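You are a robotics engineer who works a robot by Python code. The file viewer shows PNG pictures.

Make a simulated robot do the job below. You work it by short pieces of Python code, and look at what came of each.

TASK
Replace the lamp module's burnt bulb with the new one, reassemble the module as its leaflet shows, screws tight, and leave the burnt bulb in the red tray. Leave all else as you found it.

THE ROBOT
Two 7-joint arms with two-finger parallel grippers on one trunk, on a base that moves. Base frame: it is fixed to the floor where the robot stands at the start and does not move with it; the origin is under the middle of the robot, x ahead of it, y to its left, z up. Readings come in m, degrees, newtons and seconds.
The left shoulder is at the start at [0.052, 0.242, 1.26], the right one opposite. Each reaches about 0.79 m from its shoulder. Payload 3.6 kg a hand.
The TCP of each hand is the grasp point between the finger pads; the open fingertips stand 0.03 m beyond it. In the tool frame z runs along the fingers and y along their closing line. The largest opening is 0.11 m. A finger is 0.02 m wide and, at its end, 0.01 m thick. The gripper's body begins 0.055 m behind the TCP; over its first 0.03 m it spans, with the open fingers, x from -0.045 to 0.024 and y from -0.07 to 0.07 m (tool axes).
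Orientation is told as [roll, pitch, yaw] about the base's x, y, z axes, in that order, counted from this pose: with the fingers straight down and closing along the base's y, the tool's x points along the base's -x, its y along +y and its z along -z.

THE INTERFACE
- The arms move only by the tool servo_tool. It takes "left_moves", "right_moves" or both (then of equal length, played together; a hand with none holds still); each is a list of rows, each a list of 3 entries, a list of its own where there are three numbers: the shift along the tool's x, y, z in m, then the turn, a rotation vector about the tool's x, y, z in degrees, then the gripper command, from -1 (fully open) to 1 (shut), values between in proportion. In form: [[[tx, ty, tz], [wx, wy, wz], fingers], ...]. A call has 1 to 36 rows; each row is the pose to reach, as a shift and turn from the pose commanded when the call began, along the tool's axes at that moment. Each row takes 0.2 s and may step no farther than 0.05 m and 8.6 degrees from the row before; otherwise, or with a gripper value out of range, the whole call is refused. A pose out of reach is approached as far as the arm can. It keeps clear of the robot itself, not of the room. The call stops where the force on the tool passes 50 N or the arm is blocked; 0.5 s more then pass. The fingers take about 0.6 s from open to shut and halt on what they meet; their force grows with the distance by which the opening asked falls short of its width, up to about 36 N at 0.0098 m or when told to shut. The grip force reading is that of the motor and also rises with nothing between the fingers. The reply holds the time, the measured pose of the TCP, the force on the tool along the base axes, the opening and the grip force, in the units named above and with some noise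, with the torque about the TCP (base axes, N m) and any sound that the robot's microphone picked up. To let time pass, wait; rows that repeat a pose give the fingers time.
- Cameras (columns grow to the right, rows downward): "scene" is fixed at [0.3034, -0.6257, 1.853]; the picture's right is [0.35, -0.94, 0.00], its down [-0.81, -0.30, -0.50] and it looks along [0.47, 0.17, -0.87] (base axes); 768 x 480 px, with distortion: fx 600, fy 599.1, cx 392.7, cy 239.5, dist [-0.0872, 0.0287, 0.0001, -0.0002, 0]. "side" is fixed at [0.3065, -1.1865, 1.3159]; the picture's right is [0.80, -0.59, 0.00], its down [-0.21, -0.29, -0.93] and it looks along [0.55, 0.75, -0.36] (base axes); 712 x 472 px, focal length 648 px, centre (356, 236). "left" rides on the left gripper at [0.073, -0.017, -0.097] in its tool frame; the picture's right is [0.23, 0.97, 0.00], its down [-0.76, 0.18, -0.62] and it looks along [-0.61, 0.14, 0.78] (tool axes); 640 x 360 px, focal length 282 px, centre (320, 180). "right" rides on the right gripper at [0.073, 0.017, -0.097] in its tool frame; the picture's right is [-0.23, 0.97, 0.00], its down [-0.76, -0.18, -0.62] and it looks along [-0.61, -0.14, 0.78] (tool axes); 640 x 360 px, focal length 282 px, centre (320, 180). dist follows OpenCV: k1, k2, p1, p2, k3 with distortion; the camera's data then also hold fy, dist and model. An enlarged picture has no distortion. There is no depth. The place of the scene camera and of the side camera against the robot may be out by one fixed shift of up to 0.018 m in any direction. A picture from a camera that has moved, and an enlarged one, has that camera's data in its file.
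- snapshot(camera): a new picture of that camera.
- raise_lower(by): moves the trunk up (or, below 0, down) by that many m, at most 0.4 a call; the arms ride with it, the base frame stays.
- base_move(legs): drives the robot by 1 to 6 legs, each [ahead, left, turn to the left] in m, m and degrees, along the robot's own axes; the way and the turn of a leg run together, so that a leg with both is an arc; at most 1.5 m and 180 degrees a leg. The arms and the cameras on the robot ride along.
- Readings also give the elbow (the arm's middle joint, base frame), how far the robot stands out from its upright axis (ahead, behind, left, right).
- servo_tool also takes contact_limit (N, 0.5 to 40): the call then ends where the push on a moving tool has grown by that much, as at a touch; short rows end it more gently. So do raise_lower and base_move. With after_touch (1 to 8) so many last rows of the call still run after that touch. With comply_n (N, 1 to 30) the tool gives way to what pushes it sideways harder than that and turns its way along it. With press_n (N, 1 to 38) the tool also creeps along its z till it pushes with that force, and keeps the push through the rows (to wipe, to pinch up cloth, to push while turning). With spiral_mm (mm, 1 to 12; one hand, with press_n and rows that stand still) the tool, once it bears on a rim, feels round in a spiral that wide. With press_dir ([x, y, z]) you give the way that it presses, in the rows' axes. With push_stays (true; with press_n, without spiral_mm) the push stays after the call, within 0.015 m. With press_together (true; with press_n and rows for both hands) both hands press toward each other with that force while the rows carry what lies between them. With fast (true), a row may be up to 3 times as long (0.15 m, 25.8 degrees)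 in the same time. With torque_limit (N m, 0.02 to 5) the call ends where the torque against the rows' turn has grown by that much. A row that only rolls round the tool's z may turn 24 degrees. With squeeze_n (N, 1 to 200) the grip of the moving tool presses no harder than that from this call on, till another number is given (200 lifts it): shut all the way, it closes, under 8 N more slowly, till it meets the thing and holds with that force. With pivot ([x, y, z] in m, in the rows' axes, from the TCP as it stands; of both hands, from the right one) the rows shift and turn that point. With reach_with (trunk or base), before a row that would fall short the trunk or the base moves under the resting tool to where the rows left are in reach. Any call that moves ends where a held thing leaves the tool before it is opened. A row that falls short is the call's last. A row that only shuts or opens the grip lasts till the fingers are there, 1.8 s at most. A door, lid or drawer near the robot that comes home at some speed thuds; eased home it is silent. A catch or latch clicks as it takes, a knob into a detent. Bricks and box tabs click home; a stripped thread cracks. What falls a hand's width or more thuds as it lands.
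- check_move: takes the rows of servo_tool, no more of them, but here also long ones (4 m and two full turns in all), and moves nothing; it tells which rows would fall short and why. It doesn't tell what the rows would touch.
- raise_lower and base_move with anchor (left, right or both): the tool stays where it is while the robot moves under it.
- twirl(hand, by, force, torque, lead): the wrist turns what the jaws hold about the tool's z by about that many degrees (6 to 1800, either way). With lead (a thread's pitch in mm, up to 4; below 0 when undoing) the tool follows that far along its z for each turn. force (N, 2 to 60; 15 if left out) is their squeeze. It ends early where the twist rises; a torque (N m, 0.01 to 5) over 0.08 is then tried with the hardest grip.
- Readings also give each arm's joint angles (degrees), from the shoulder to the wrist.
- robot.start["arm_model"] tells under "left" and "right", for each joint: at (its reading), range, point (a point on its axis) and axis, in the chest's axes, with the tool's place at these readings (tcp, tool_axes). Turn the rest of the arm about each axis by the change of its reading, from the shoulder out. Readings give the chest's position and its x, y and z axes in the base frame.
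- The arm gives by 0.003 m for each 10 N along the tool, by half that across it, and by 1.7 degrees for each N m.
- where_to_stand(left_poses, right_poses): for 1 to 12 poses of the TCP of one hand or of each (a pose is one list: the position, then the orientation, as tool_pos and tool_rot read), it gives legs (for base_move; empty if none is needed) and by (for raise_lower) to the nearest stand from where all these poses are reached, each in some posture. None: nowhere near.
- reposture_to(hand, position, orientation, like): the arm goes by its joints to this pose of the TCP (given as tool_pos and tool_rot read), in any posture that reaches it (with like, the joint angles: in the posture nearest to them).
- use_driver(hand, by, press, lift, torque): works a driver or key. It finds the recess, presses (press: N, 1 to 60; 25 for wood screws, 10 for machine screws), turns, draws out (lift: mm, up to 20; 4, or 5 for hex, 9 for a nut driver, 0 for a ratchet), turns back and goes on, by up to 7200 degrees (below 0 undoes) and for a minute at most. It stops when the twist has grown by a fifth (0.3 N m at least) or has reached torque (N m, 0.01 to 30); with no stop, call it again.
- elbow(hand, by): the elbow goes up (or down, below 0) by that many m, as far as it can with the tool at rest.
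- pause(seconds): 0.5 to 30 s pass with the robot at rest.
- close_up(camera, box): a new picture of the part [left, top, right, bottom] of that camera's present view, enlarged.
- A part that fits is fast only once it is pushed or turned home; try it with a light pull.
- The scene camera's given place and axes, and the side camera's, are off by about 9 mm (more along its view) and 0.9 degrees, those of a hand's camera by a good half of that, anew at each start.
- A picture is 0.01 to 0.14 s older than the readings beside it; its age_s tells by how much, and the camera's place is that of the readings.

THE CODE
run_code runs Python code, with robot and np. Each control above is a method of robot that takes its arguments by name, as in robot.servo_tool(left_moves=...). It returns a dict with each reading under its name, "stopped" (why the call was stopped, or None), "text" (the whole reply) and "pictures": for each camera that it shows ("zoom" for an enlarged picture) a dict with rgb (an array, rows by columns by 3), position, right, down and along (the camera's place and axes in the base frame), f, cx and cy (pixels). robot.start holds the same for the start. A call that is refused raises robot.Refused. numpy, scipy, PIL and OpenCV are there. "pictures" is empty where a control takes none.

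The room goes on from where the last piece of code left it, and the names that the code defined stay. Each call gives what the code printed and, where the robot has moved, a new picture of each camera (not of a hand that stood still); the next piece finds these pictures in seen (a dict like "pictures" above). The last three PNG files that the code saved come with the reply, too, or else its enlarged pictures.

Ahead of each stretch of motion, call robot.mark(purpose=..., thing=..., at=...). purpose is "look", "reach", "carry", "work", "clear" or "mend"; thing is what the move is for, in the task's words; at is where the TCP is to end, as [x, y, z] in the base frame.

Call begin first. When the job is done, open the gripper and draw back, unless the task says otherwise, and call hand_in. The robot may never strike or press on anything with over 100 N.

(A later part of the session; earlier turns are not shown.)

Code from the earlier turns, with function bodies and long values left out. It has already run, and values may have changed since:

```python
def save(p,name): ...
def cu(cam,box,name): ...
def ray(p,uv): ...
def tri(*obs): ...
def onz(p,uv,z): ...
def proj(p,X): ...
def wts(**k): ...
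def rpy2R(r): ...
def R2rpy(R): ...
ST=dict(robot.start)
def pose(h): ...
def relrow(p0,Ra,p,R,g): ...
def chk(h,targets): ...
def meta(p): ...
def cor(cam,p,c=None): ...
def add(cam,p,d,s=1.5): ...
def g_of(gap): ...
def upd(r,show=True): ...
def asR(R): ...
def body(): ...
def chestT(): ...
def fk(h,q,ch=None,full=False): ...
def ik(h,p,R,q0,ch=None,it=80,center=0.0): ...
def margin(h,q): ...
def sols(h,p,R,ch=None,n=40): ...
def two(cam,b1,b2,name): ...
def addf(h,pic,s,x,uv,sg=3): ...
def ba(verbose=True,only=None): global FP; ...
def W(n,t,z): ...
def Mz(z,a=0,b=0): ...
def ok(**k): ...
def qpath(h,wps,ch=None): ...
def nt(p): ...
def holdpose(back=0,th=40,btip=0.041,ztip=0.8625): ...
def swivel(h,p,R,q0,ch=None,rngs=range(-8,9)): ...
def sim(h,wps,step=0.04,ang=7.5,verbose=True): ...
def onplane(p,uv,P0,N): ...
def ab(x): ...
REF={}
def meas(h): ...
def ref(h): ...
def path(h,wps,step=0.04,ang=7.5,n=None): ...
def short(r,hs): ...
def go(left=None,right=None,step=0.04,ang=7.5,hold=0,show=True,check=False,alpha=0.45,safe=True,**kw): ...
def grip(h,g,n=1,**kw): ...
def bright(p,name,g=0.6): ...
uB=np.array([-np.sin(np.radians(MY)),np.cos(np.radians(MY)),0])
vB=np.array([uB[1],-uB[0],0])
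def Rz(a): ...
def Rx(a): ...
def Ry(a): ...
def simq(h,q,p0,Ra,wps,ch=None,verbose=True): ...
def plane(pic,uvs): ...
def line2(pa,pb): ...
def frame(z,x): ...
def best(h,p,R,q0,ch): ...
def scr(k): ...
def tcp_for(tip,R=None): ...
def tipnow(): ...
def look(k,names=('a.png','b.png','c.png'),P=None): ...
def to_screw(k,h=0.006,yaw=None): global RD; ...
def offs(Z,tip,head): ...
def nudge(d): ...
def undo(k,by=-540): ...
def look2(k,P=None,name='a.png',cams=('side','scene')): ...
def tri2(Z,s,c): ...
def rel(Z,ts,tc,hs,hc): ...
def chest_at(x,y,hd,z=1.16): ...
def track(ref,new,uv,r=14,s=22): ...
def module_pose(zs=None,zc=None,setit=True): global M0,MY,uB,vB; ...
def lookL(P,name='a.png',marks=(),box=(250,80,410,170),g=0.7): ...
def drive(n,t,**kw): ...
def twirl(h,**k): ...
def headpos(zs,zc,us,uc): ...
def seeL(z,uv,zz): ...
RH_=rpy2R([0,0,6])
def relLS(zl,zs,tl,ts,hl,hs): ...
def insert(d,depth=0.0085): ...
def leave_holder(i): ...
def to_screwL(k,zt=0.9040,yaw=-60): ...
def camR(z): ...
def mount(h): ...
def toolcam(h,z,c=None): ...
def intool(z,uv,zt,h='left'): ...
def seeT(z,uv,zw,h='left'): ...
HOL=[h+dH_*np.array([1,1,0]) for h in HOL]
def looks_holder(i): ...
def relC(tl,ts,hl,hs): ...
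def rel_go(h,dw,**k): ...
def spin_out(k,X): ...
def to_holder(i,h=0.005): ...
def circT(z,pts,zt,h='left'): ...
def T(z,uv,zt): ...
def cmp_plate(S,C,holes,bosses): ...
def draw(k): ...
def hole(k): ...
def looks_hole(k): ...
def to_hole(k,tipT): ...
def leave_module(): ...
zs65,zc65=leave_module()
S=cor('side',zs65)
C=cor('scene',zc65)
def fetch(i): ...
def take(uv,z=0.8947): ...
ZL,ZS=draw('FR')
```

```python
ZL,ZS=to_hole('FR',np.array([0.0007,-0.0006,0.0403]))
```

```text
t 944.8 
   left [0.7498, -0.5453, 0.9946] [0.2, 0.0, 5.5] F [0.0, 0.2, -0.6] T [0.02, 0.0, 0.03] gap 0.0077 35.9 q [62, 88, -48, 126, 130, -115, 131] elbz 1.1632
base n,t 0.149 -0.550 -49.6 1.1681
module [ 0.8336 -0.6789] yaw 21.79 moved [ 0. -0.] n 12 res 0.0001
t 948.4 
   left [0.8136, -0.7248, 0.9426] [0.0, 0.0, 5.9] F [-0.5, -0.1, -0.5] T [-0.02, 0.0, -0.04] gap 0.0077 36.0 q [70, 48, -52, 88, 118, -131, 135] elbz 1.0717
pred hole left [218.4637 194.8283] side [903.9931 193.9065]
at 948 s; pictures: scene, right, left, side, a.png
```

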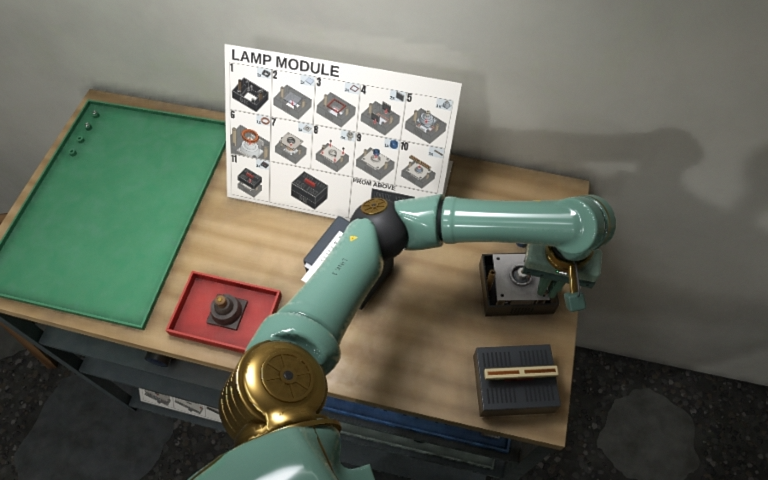

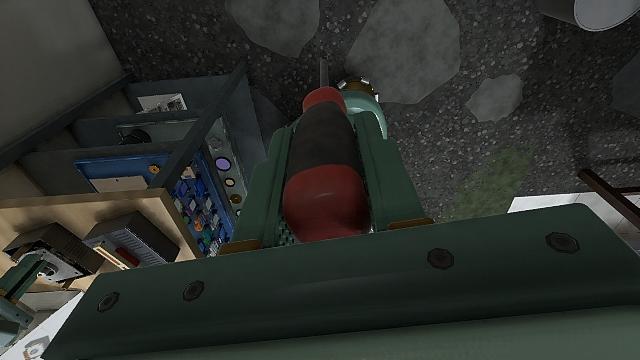

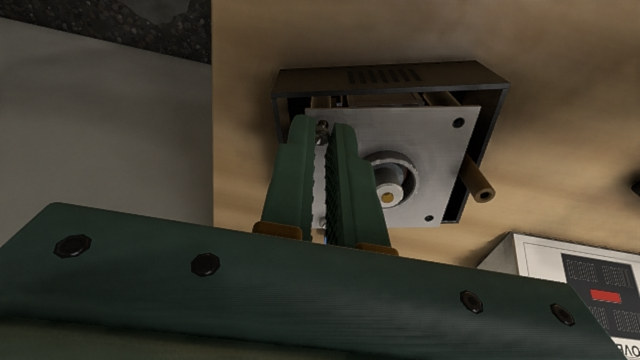

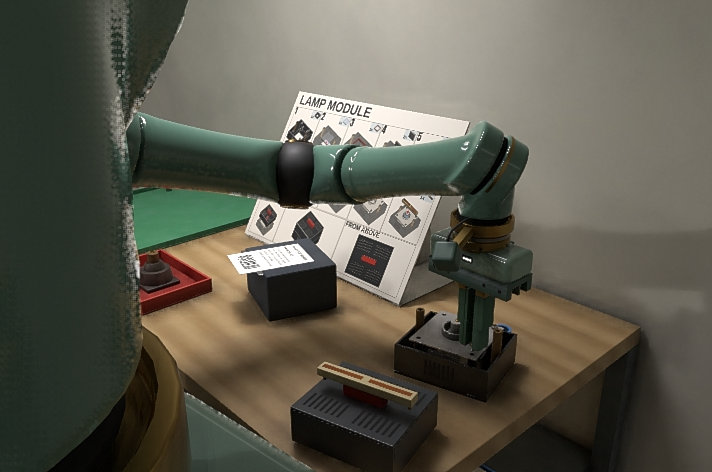

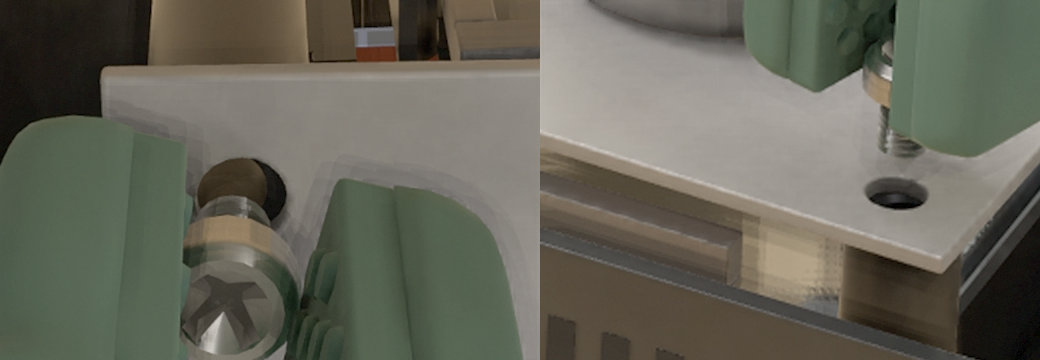

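```python
d=relC((235,219),(901,152),(242,196),(896,193))
d2=d+0.0006*uB-0.0002*vB;print(d2)
insert(d2,depth=0.0060)
ZL,ZS=looks_hole('FR');module_pose()
```

```text
tip-hole [-0.0009 -0.0009  0.0056] [0.0004, 0.0004] [0.0002, 0.0002] hole [ 0.8134 -0.724   0.8984]
[-0.0013 -0.0004  0.0056]
t 951.0 STOP: stopped in row 9 (left hand): the force on the tool changed by as much as was asked; the commanded pose now li
   left [0.8149, -0.7255, 0.9336] [0.0, 0.0, 5.9] F [-1.1, 1.1, 1.6] T [0.03, 0.02, 0.0] gap 0.0074 35.8 q [69, 47, -51, 87, 116, -130, 133] elbz 1.0638
went [ 0.0013 -0.0007 -0.009 ] in by 0.0034
pred hole left [224.6008 234.1239] side [903.9931 193.9065]
module [ 0.8337 -0.6792] yaw 22.00 moved [ 0.     -0.0003] n 7 res 0.0001
at 951 s; pictures: scene, left, side, a.png
```

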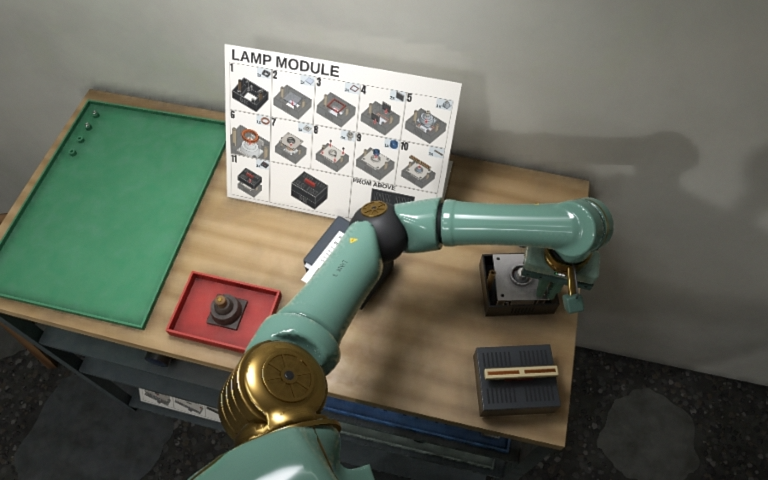

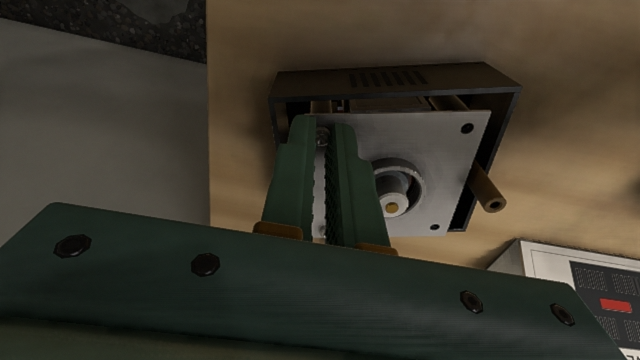

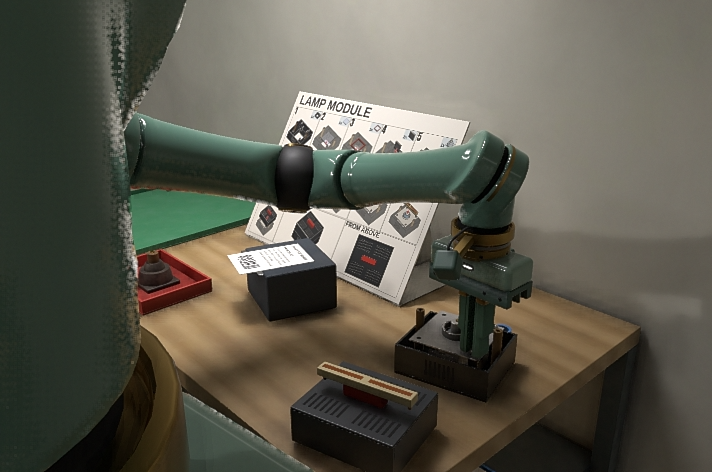

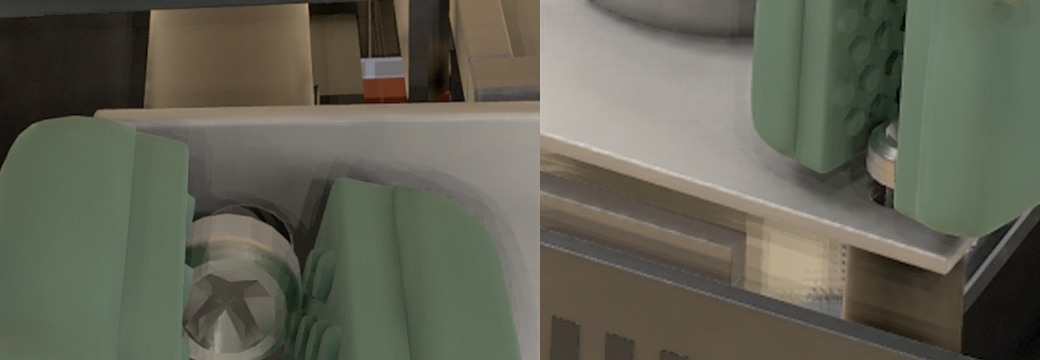

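```python
p0=meas('left')[0]
robot.mark(purpose='work',thing='screw FR (run it in)',at=list(p0))
r=twirl('left',by=1000,lead=0.8)
print(meas('left')[0]-p0)
if ST['left_grip_force']<3: zs66,zc66=leave_module()
for k in('FL','FR','BR','BL'): print(k,proj(cor('side',zs66),scr(k)),proj(cor('scene',zc66),scr(k)))
```

```text
t 997.5 
   left [0.8164, -0.7257, 0.9323] [0.0, -0.2, 85.2] F [0.3, 0.1, -0.6] T [0.02, 0.05, -0.04] gap 0.0146 0.2 q [69, 47, -51, 87, 115, -130, -147] elbz 1.0643
  > fingers rolled: 1000.0
  > strokes: 6
[ 0.0015 -0.0002 -0.0013]
t 1002.4 
   left [0.7646, -0.5603, 0.9943] [0.1, 0.0, -114.6] F [-0.4, -0.6, 0.2] T [0.02, -0.01, 0.02] gap 0.0188 0.1 q [86, 85, -73, 121, 129, -115, 9] elbz 1.1657
module [ 0.8361 -0.6815] yaw 21.25 moved [ 0.0024 -0.0024] n 9 res 0.0001
FL [ 80.8659 259.2591] [235.1564 362.4634]
FR [446.2002 367.8064] [540.4204 354.959 ]
BR [593.2058 195.0361] [493.923  85.383]
BL [245.5853 100.6664] [198.9251  92.3272]
at 1002 s; pictures: scene, left, side, c.png, b.png
```

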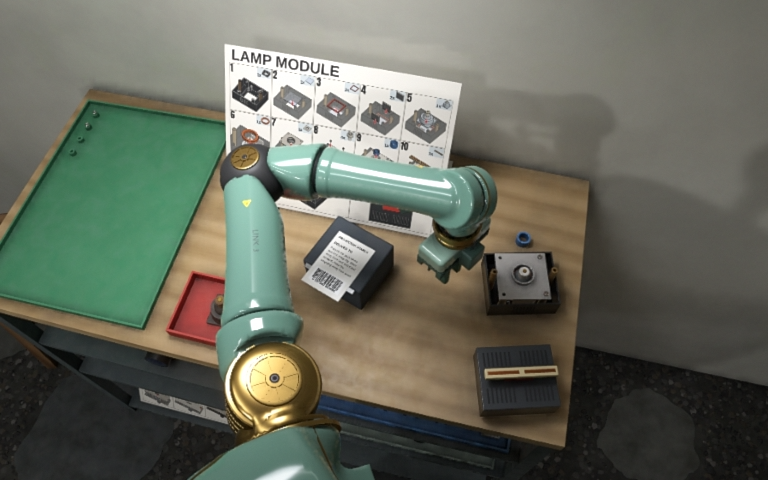

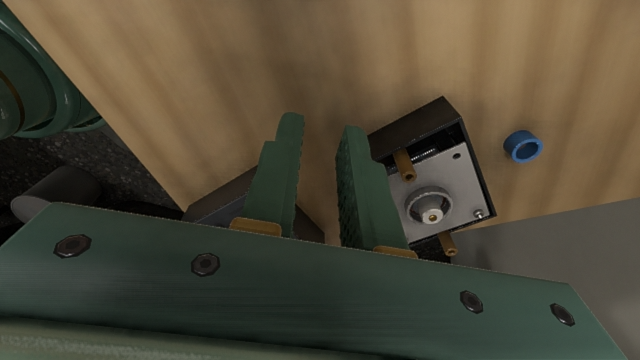

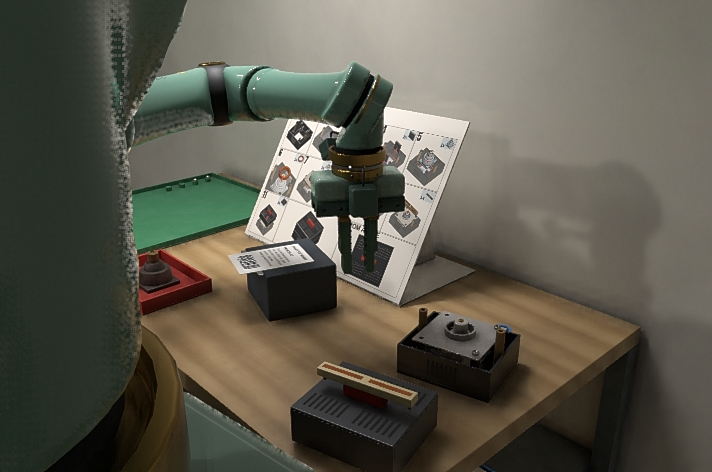

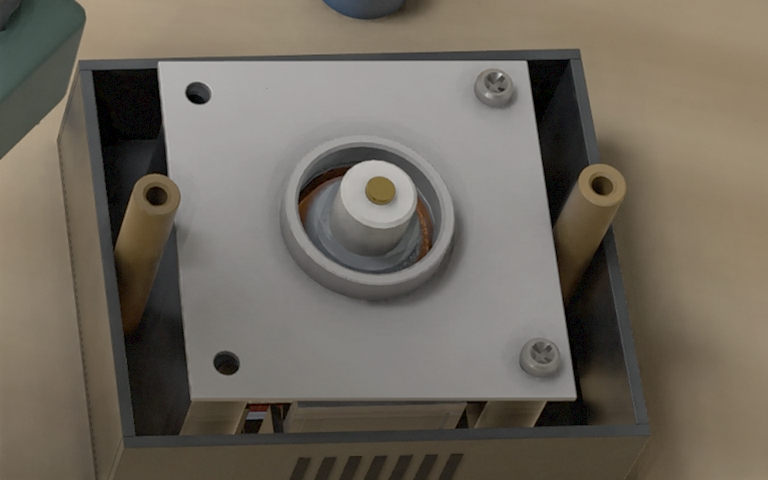

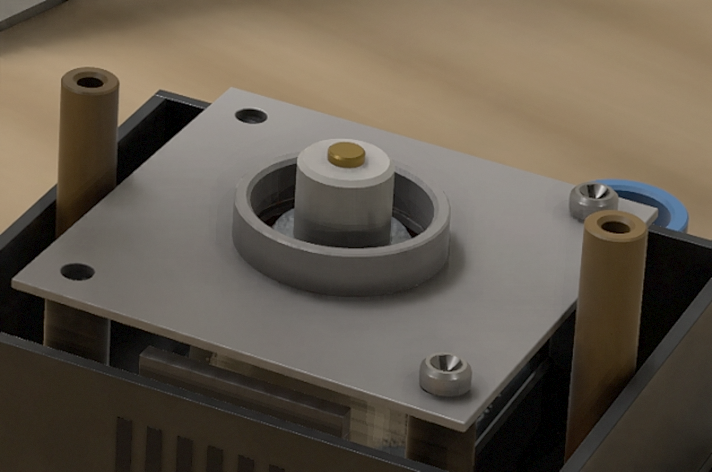

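```python
S=cor('side',zs66);C=cor('scene',zc66)
PH,_=cmp_plate(S,C,{'FL':((78,272),(226.5,363)),'BL':((250.5,116),(198,93)),'BRhead':((595,191),(495,82)),'FRhead':((446,363),(542,352)),'postL':((89.5,81),(156.5,194)),'postR':((614,226.5),(602,185))},{})
P,ZL=fetch(2)
```

```text
hole FL [-0.0344  0.0372  0.8991] [0.0001, 0.0001]
hole BL [0.0379 0.0355 0.8989] [0.0001, 0.0001]
hole BRhead [ 0.0365 -0.0362  0.9037] [0.0, 0.0]
hole FRhead [-0.0359 -0.036   0.904 ] [0.0002, 0.0002]
hole postL [0.0005 0.0529 0.9189] [0.0002, 0.0002]
hole postR [ 0.0001 -0.0525  0.9189] [0.0002, 0.0002]
t 1006.2 
   left [0.7198, -0.0242, 0.9935] [0.0, 0.1, -115.2] F [0.3, 0.1, -0.4] T [0.01, -0.02, -0.01] gap 0.0188 0.1 q [86, 85, -72, 121, 129, -115, 9] elbz 1.1623
base n,t 0.165 -0.008 -50.1 1.1701
t 1011.6 
   left [0.8928, 0.2867, 0.9024] [-0.3, 0.1, 5.9] F [-0.7, 0.1, 0.9] T [-0.01, 0.04, -0.01] gap 0.0188 0.1 q [76, 101, -89, 68, 127, -84, 44] elbz 1.1782
pred [281. 213.]
at 1012 s; pictures: scene, right, left, side, a.png
```

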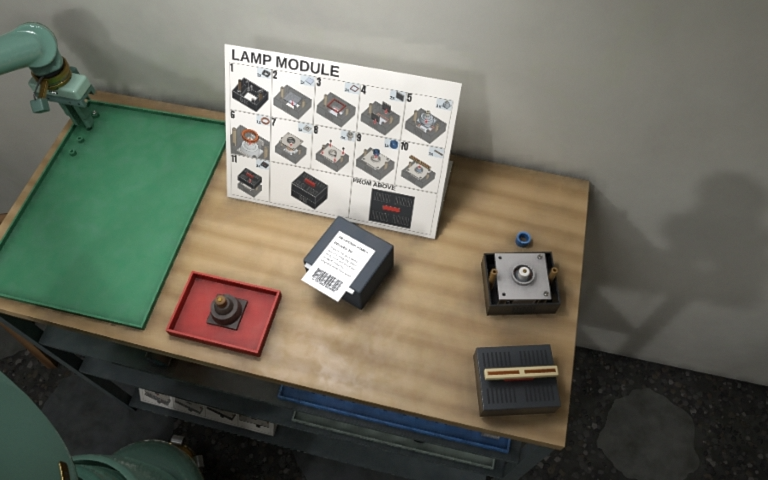

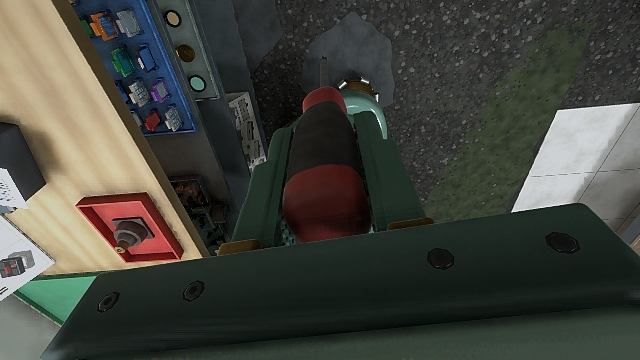

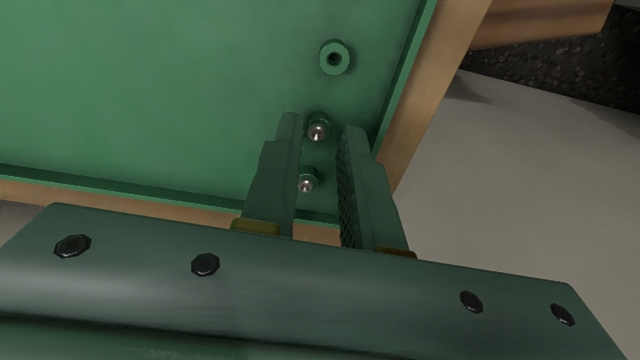

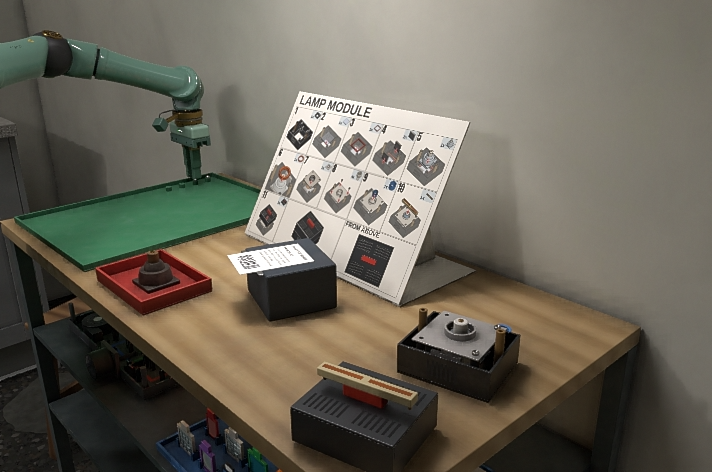

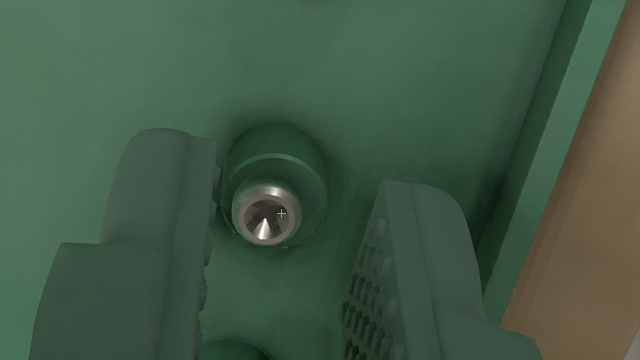

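```python
ZL=take((268,219))
print(ST['left_finger_gap'])
if ST['left_finger_gap']<0.009: ZL,ZS=draw('FL')
```

```text
in tool [-0.0022 -0.0014  0.0359]
t 1013.7 
   left [0.8938, 0.2844, 0.8956] [-0.2, 0.1, 5.9] F [0.9, 0.5, -0.2] T [0.02, 0.03, -0.03] gap 0.0138 0.1 q [76, 100, -90, 67, 127, -83, 44] elbz 1.178
t 1014.5 
   left [0.8948, 0.2857, 0.8964] [-0.2, 0.1, 5.9] F [-0.4, -0.2, 0.2] T [0.05, 0.01, 0.01] gap 0.0076 35.6 q [76, 100, -90, 67, 127, -83, 44] elbz 1.178
pred [284. 241.]
0.0076
t 1016.2 
   left [0.8946, 0.2859, 0.9135] [-0.2, 0.1, 5.9] F [-0.1, -1.0, 1.2] T [-0.01, 0.01, 0.0] gap 0.0075 35.7 q [81, 101, -90, 68, 126, -88, 46] elbz 1.1778
at 1016 s; pictures: scene, left, side, a.png
```

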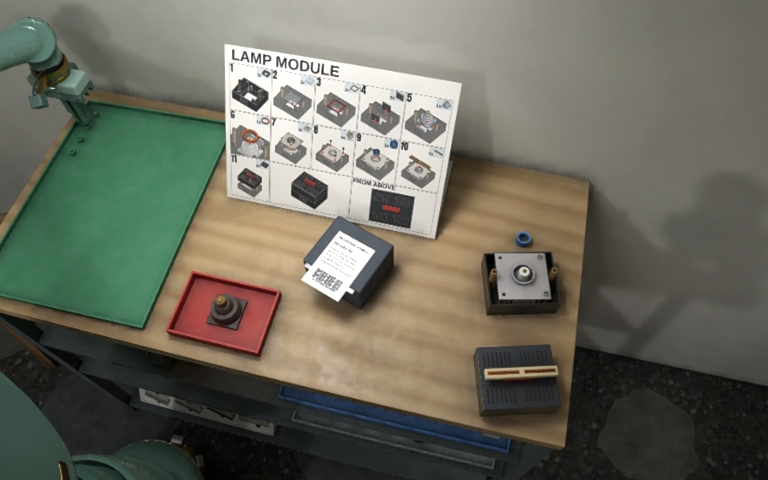

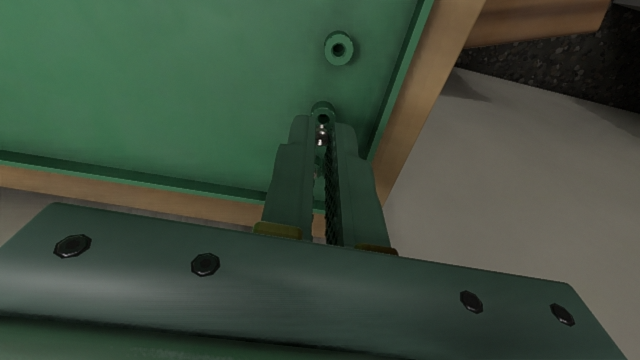

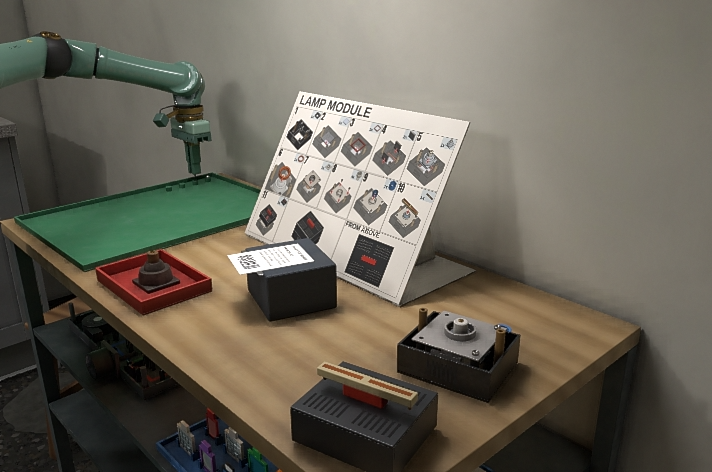

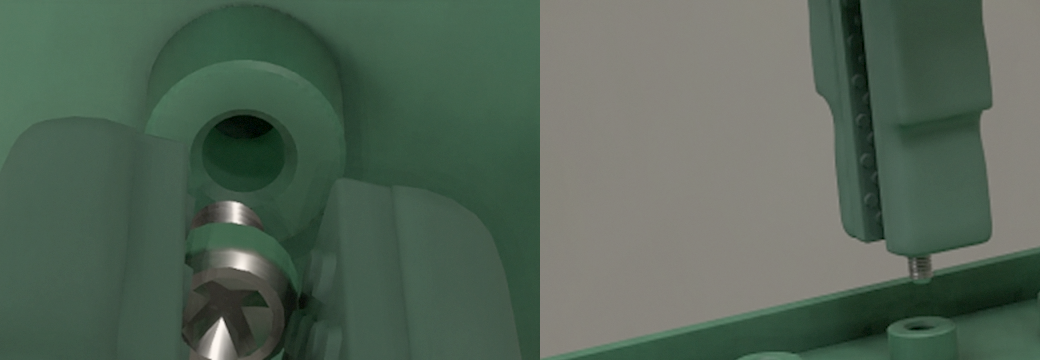

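```python
_hole=hole
OFFS={'FL':0.0012*vB+0.0006*uB}
def hole(k): return _hole(k)+OFFS.get(k,0)
ZL,ZS=to_hole('FL',np.array([0.0,-0.0006,0.0408]))
```

```text
t 1024.9 
   left [0.759, -0.5855, 0.993] [0.0, 0.0, 6.0] F [-0.5, -0.4, -0.3] T [-0.01, 0.0, -0.02] gap 0.0075 36.2 q [72, 79, -56, 121, 131, -121, 138] elbz 1.1415
base n,t 0.156 -0.551 -49.9 1.1698
module [ 0.8361 -0.6816] yaw 21.25 moved [ 0. -0.] n 8 res 0.0001
t 1027.9 
   left [0.7914, -0.6603, 0.9435] [0.1, 0.0, 6.0] F [0.3, 1.0, 0.0] T [0.0, 0.02, 0.0] gap 0.0075 36.4 q [70, 63, -58, 105, 120, -121, 135] elbz 1.1004
pred hole left [229.7238 180.404 ] side [902.617  190.0984]
at 1028 s; pictures: scene, right, left, side, a.png
```

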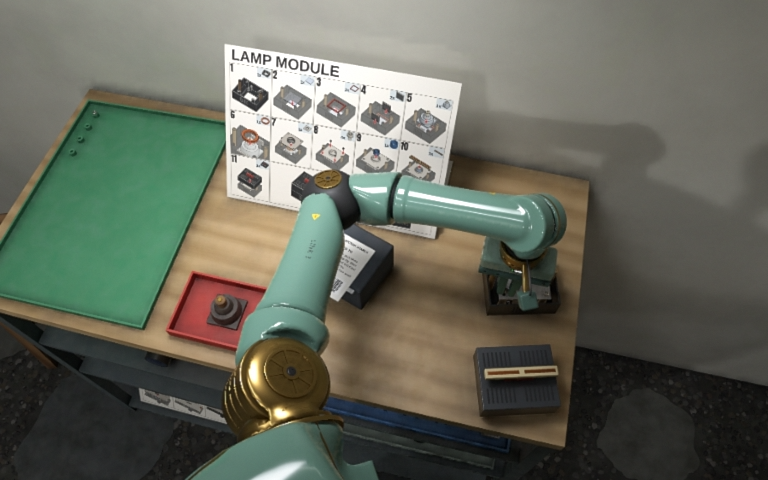

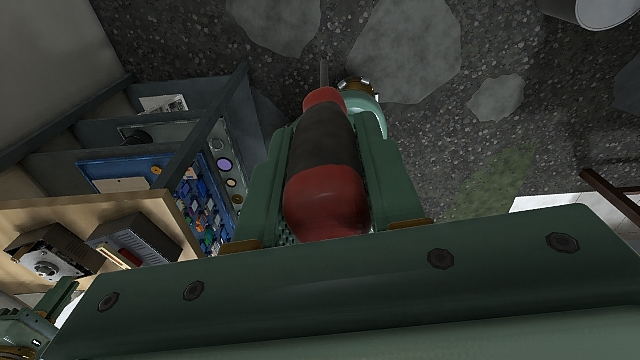

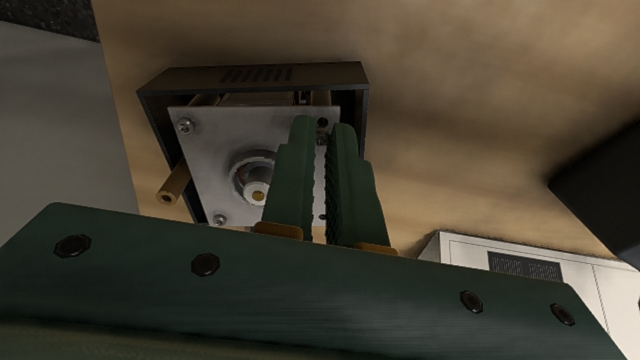

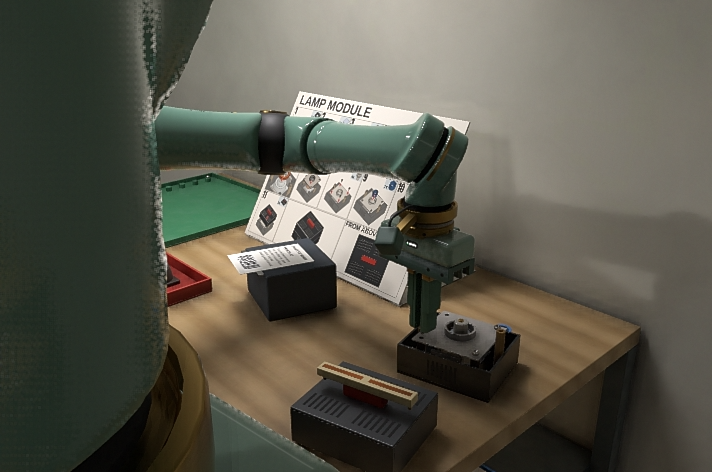

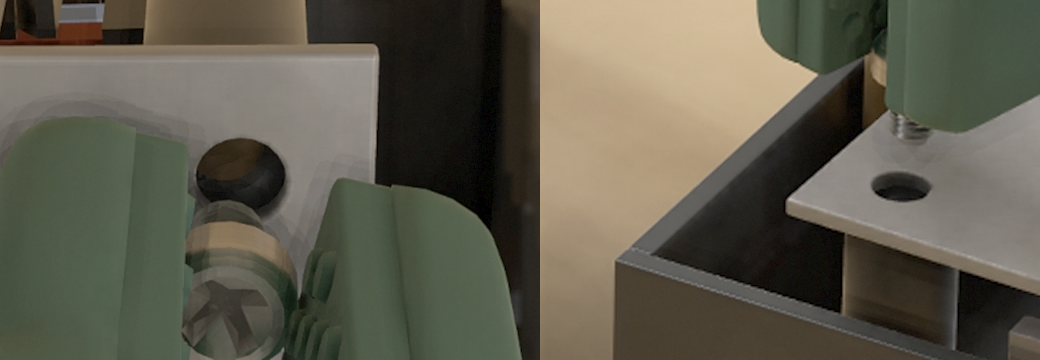

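```python
d=relC((227,224),(911,138),(241,177),(901.5,186))
bo=-0.0016*vB-0.0008*uB
p,R=meas('left');REF['left']=(p,R);q=p-d   # TCP with the tip at the plate hole's mouth
go(left=[(q+0.3*bo+[0,0,0.003],None,None),(q+0.3*bo+[0,0,-0.0008],None,None),(q+1.0*bo+[0,0,-0.0016],None,None),(q+1.0*bo+[0,0,-0.006],None,None)],step=0.001,contact_limit=2.5)
p2=meas('left')[0];print(p2-q)
ZL,ZS=looks_hole('FL');module_pose()
```

```text
tip-hole [ 0.0006 -0.0007  0.006 ] [0.0003, 0.0003] [0.0004, 0.0004] hole [ 0.7898 -0.6594  0.8994]
t 1031.1 
   left [0.7894, -0.6615, 0.9335] [0.0, 0.0, 6.0] F [-0.5, -0.9, 0.8] T [-0.01, -0.02, -0.02] gap 0.0075 35.7 q [68, 63, -58, 105, 118, -119, 134] elbz 1.0968
[-0.0014 -0.0019 -0.004 ]
pred hole left [220.9322 281.309 ] side [902.617  190.0984]
module [ 0.8356 -0.6829] yaw 20.39 moved [-0.0004 -0.0014] n 4 res 0.0045
at 1031 s; pictures: scene, left, side, a.png
```

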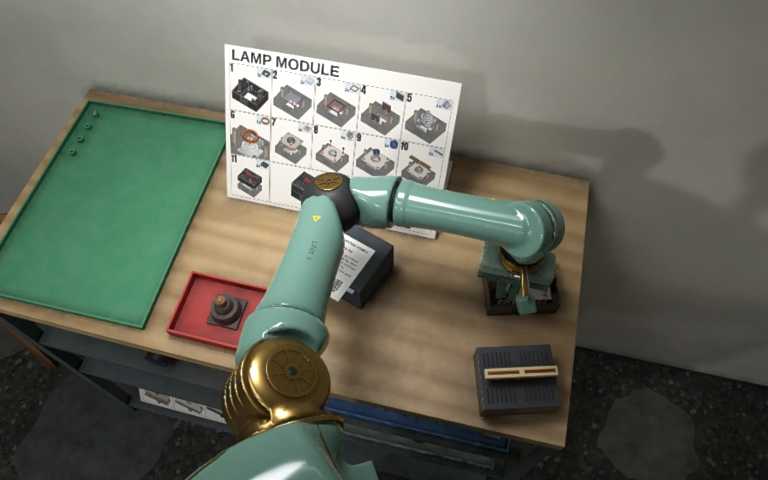

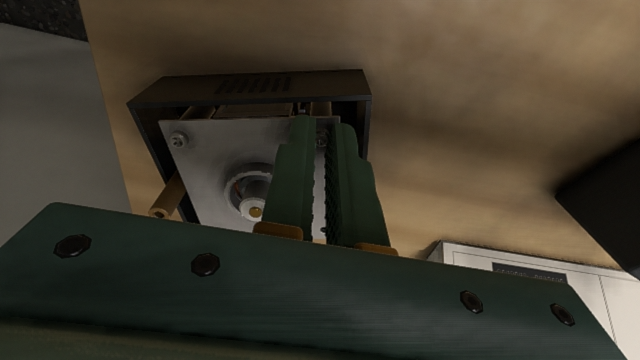

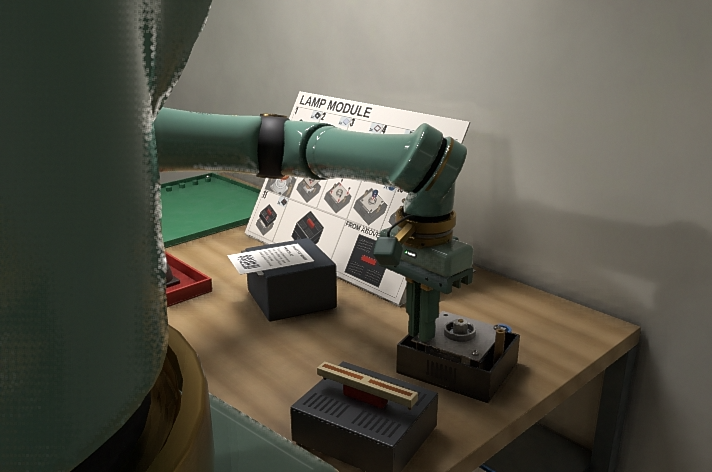

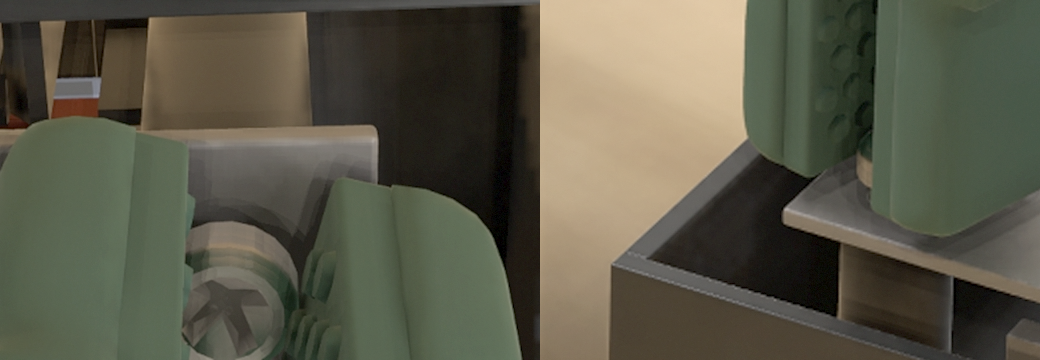

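```python
p0=meas('left')[0]
robot.mark(purpose='work',thing='screw FL (run it in)',at=list(p0))
r=twirl('left',by=1000,lead=0.8)
print(meas('left')[0]-p0)
if ST['left_grip_force']<3: zs67,zc67=leave_module()
for k in('FL','FR','BR','BL'): print(k,proj(cor('side',zs67),scr(k)),proj(cor('scene',zc67),scr(k)))
```

```text
t 1076.8 
   left [0.7887, -0.658, 0.9323] [0.0, 0.0, 85.2] F [-0.6, 0.5, -0.9] T [0.02, 0.02, 0.01] gap 0.0157 0.1 q [61, 61, -48, 106, 119, -125, -144] elbz 1.0759
  > fingers rolled: 1000.0
  > strokes: 6
[-0.0007  0.0035 -0.0012]
t 1081.8 
   left [0.765, -0.5615, 0.996] [0.1, 0.0, -114.7] F [0.0, 0.6, -0.3] T [0.03, -0.01, 0.0] gap 0.0196 0.1 q [80, 85, -65, 122, 130, -116, 10] elbz 1.1606
module [ 0.8345 -0.6821] yaw 17.80 moved [-0.0012  0.0008] n 9 res 0.0004
FL [ 71.9636 254.8761] [225.8503 360.4925]
FR [425.9377 373.9626] [533.3795 369.817 ]
BR [596.2646 206.6498] [504.8763  99.3063]
BL [256.7446 102.5481] [207.7679  90.5399]
at 1082 s; pictures: scene, left, side, c.png, b.png
```

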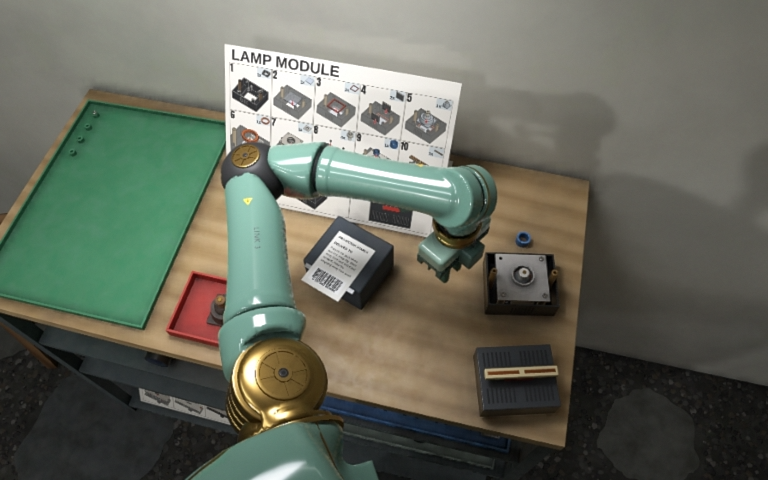

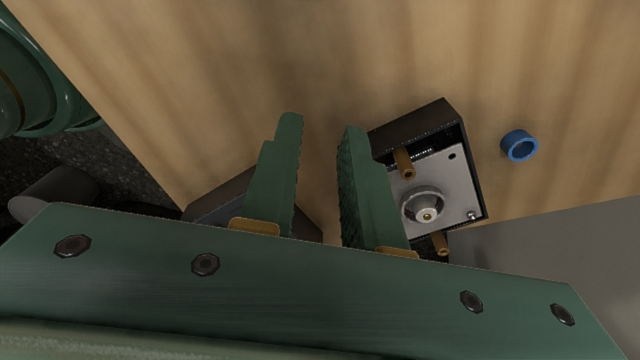

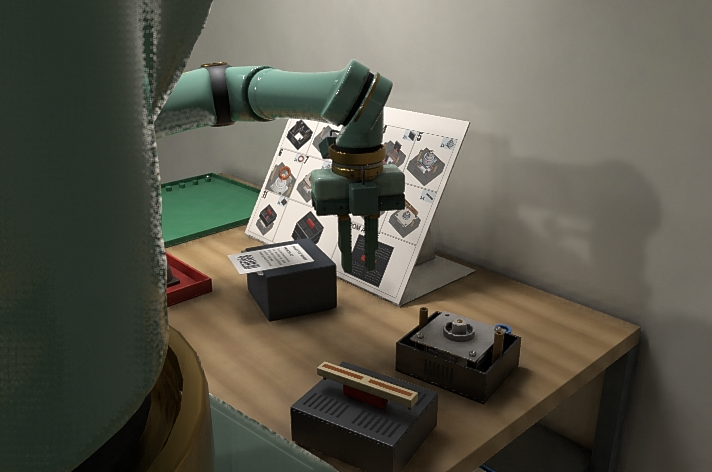

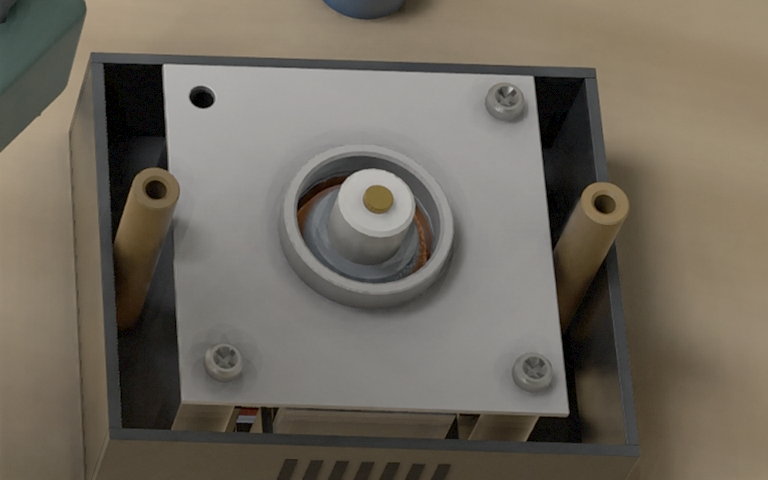

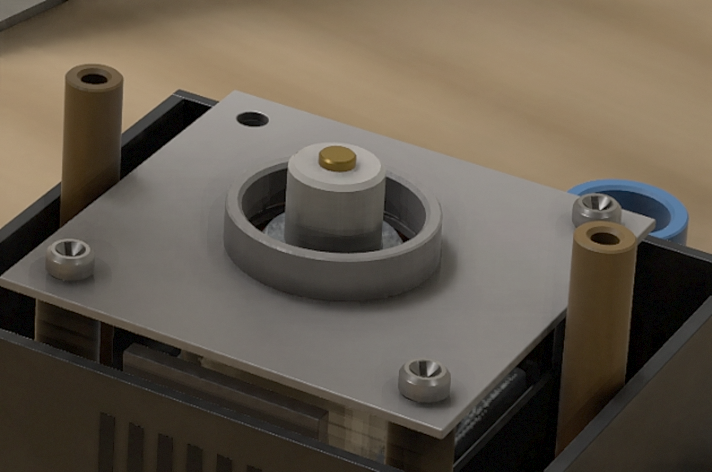

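```python
S=cor('side',zs67);C=cor('scene',zc67)
PH,_=cmp_plate(S,C,{'FLhead':((71,248.5),(225.5,356.5)),'BL':((252,119),(202,97)),'BRhead':((598,203),(507,96)),'FRhead':((425,368.5),(534,367)),'postL':((94,78),(155,188)),'postR':((605,237),(604,204))},{})
P,ZL=fetch(3)
```

```text
hole FLhead [-0.0356  0.0363  0.9041] [0.0001, 0.0001]
hole BL [0.0362 0.0368 0.899 ] [0.0001, 0.0001]
hole BRhead [ 0.0364 -0.0363  0.9038] [0.0002, 0.0002]
hole FRhead [-0.0359 -0.0358  0.9041] [0.0001, 0.0001]
hole postL [0.0008 0.0531 0.9187] [0.0001, 0.0001]
hole postR [ 0.0001 -0.0525  0.9189] [0.0, 0.0]
t 1085.6 
   left [0.688, -0.0026, 0.9962] [0.2, 0.0, -114.0] F [0.6, 0.4, -0.6] T [-0.01, -0.02, 0.03] gap 0.0196 0.0 q [79, 85, -65, 122, 130, -116, 10] elbz 1.1605
base n,t 0.139 0.004 -49.1 1.1695
t 1091.2 
   left [0.9294, 0.2909, 0.9023] [0.2, 0.1, 6.1] F [-0.6, 0.4, -0.3] T [-0.04, -0.02, 0.0] gap 0.0196 0.1 q [65, 82, -65, 36, 124, -96, 37] elbz 1.1347
pred [286. 207.]
at 1091 s; pictures: scene, right, left, side, a.png
```

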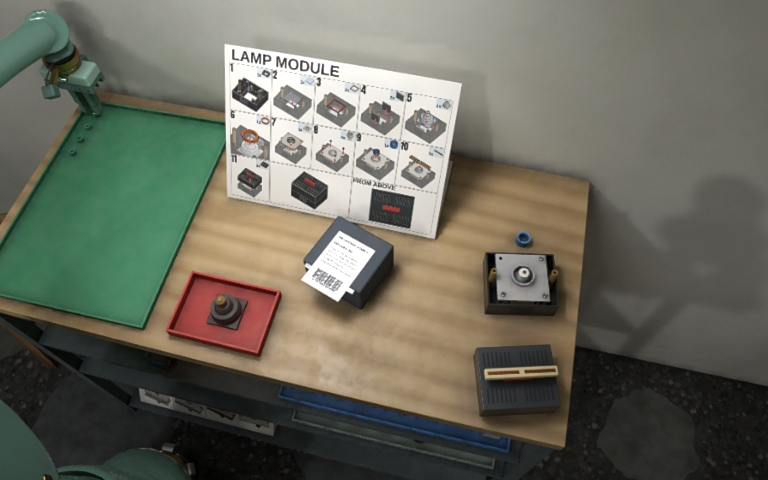

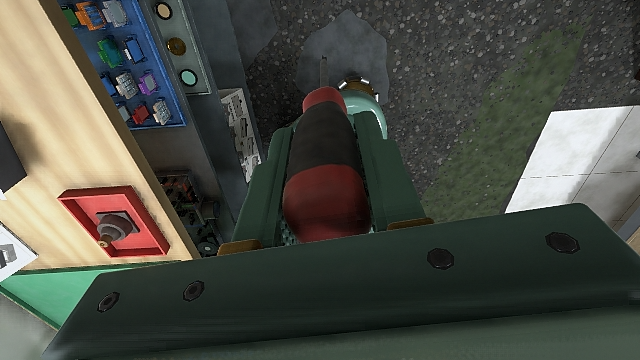

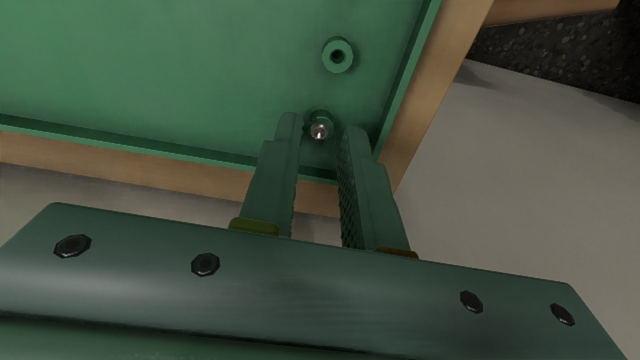

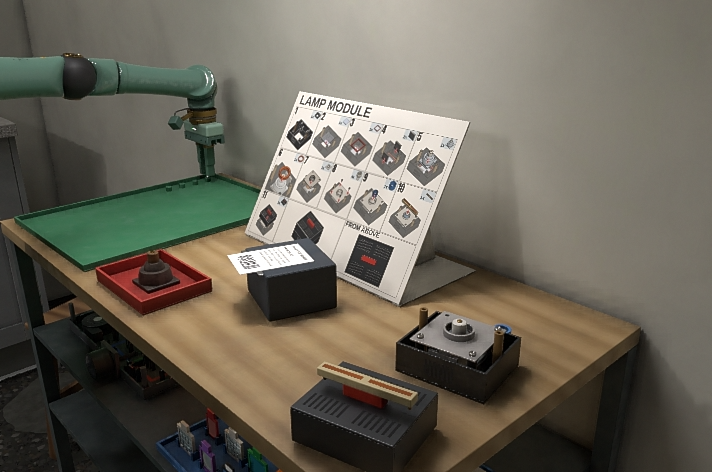

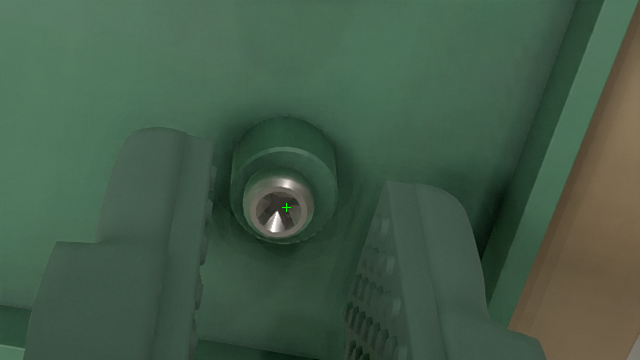

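```python
ZL=take((279,213))
print(ST['left_finger_gap'])
if ST['left_finger_gap']<0.009: ZL,ZS=draw('BL')
```

```text
in tool [-0.0009 -0.0003  0.0358]
t 1092.9 
   left [0.9311, 0.2902, 0.8949] [0.1, 0.2, 6.1] F [-0.5, 0.5, 0.0] T [0.0, 0.04, 0.01] gap 0.0141 0.0 q [64, 80, -65, 33, 124, -96, 35] elbz 1.1312
t 1093.7 
   left [0.9314, 0.292, 0.8939] [-0.1, 0.1, 6.2] F [-0.6, -0.4, 1.1] T [0.0, -0.01, 0.02] gap 0.0077 36.6 q [64, 80, -65, 33, 124, -95, 35] elbz 1.1327
pred [280. 238.]
0.0077
t 1095.4 
   left [0.9301, 0.2912, 0.9121] [-0.1, 0.1, 6.2] F [0.2, 0.4, 0.8] T [-0.02, 0.0, 0.01] gap 0.0077 36.0 q [66, 82, -64, 35, 124, -99, 37] elbz 1.1364
at 1095 s; pictures: scene, left, side, a.png
```

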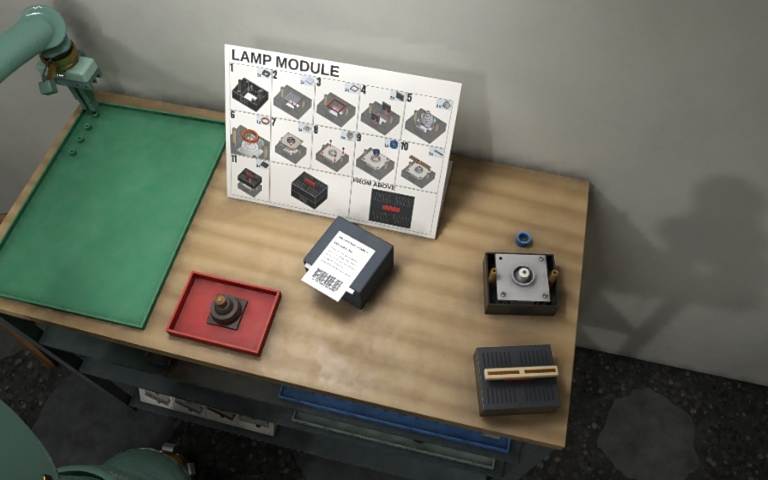

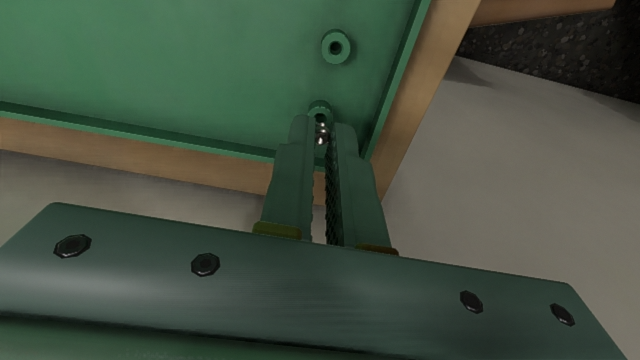

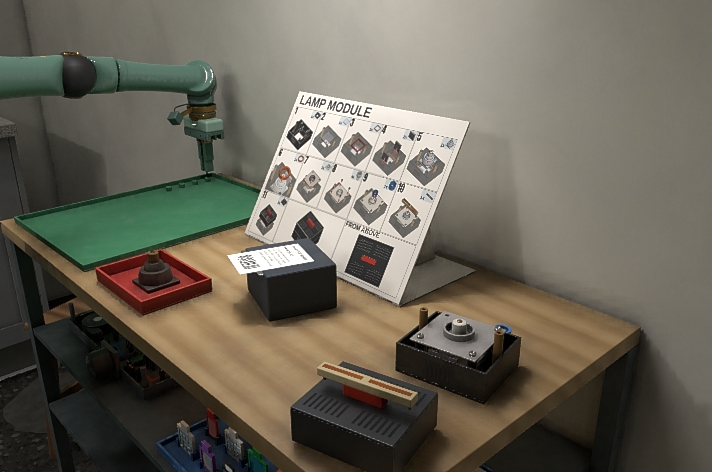

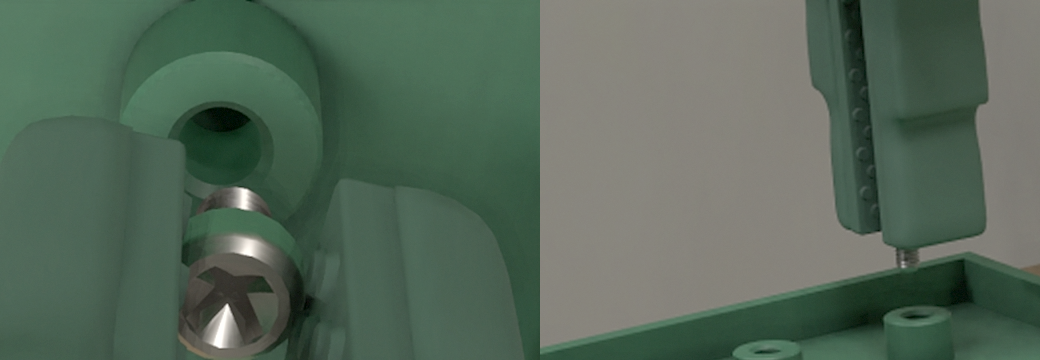

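```python
OFFS={'BL':0.0004*vB+0.0003*uB}
ZL,ZS=to_hole('BL',np.array([0.0015,-0.0007,0.0402]))
```

```text
t 1104.2 
   left [0.7786, -0.5851, 0.9941] [-0.1, 0.1, 6.7] F [-0.1, 0.0, 0.9] T [0.0, 0.0, -0.03] gap 0.0077 35.6 q [72, 75, -55, 114, 130, -124, 135] elbz 1.1388
base n,t 0.151 -0.544 -48.5 1.17
module [ 0.8345 -0.6821] yaw 17.81 moved [0.     0.0001] n 8 res 0.0001
t 1107.6 
   left [0.8589, -0.6349, 0.9434] [0.1, -0.3, 6.0] F [-0.6, 0.0, 0.5] T [0.01, 0.02, -0.02] gap 0.0077 35.7 q [70, 60, -54, 88, 117, -122, 120] elbz 1.097
pred hole left [210.9589 160.1893] side [900.5467 191.189 ]
at 1108 s; pictures: scene, right, left, side, a.png
```

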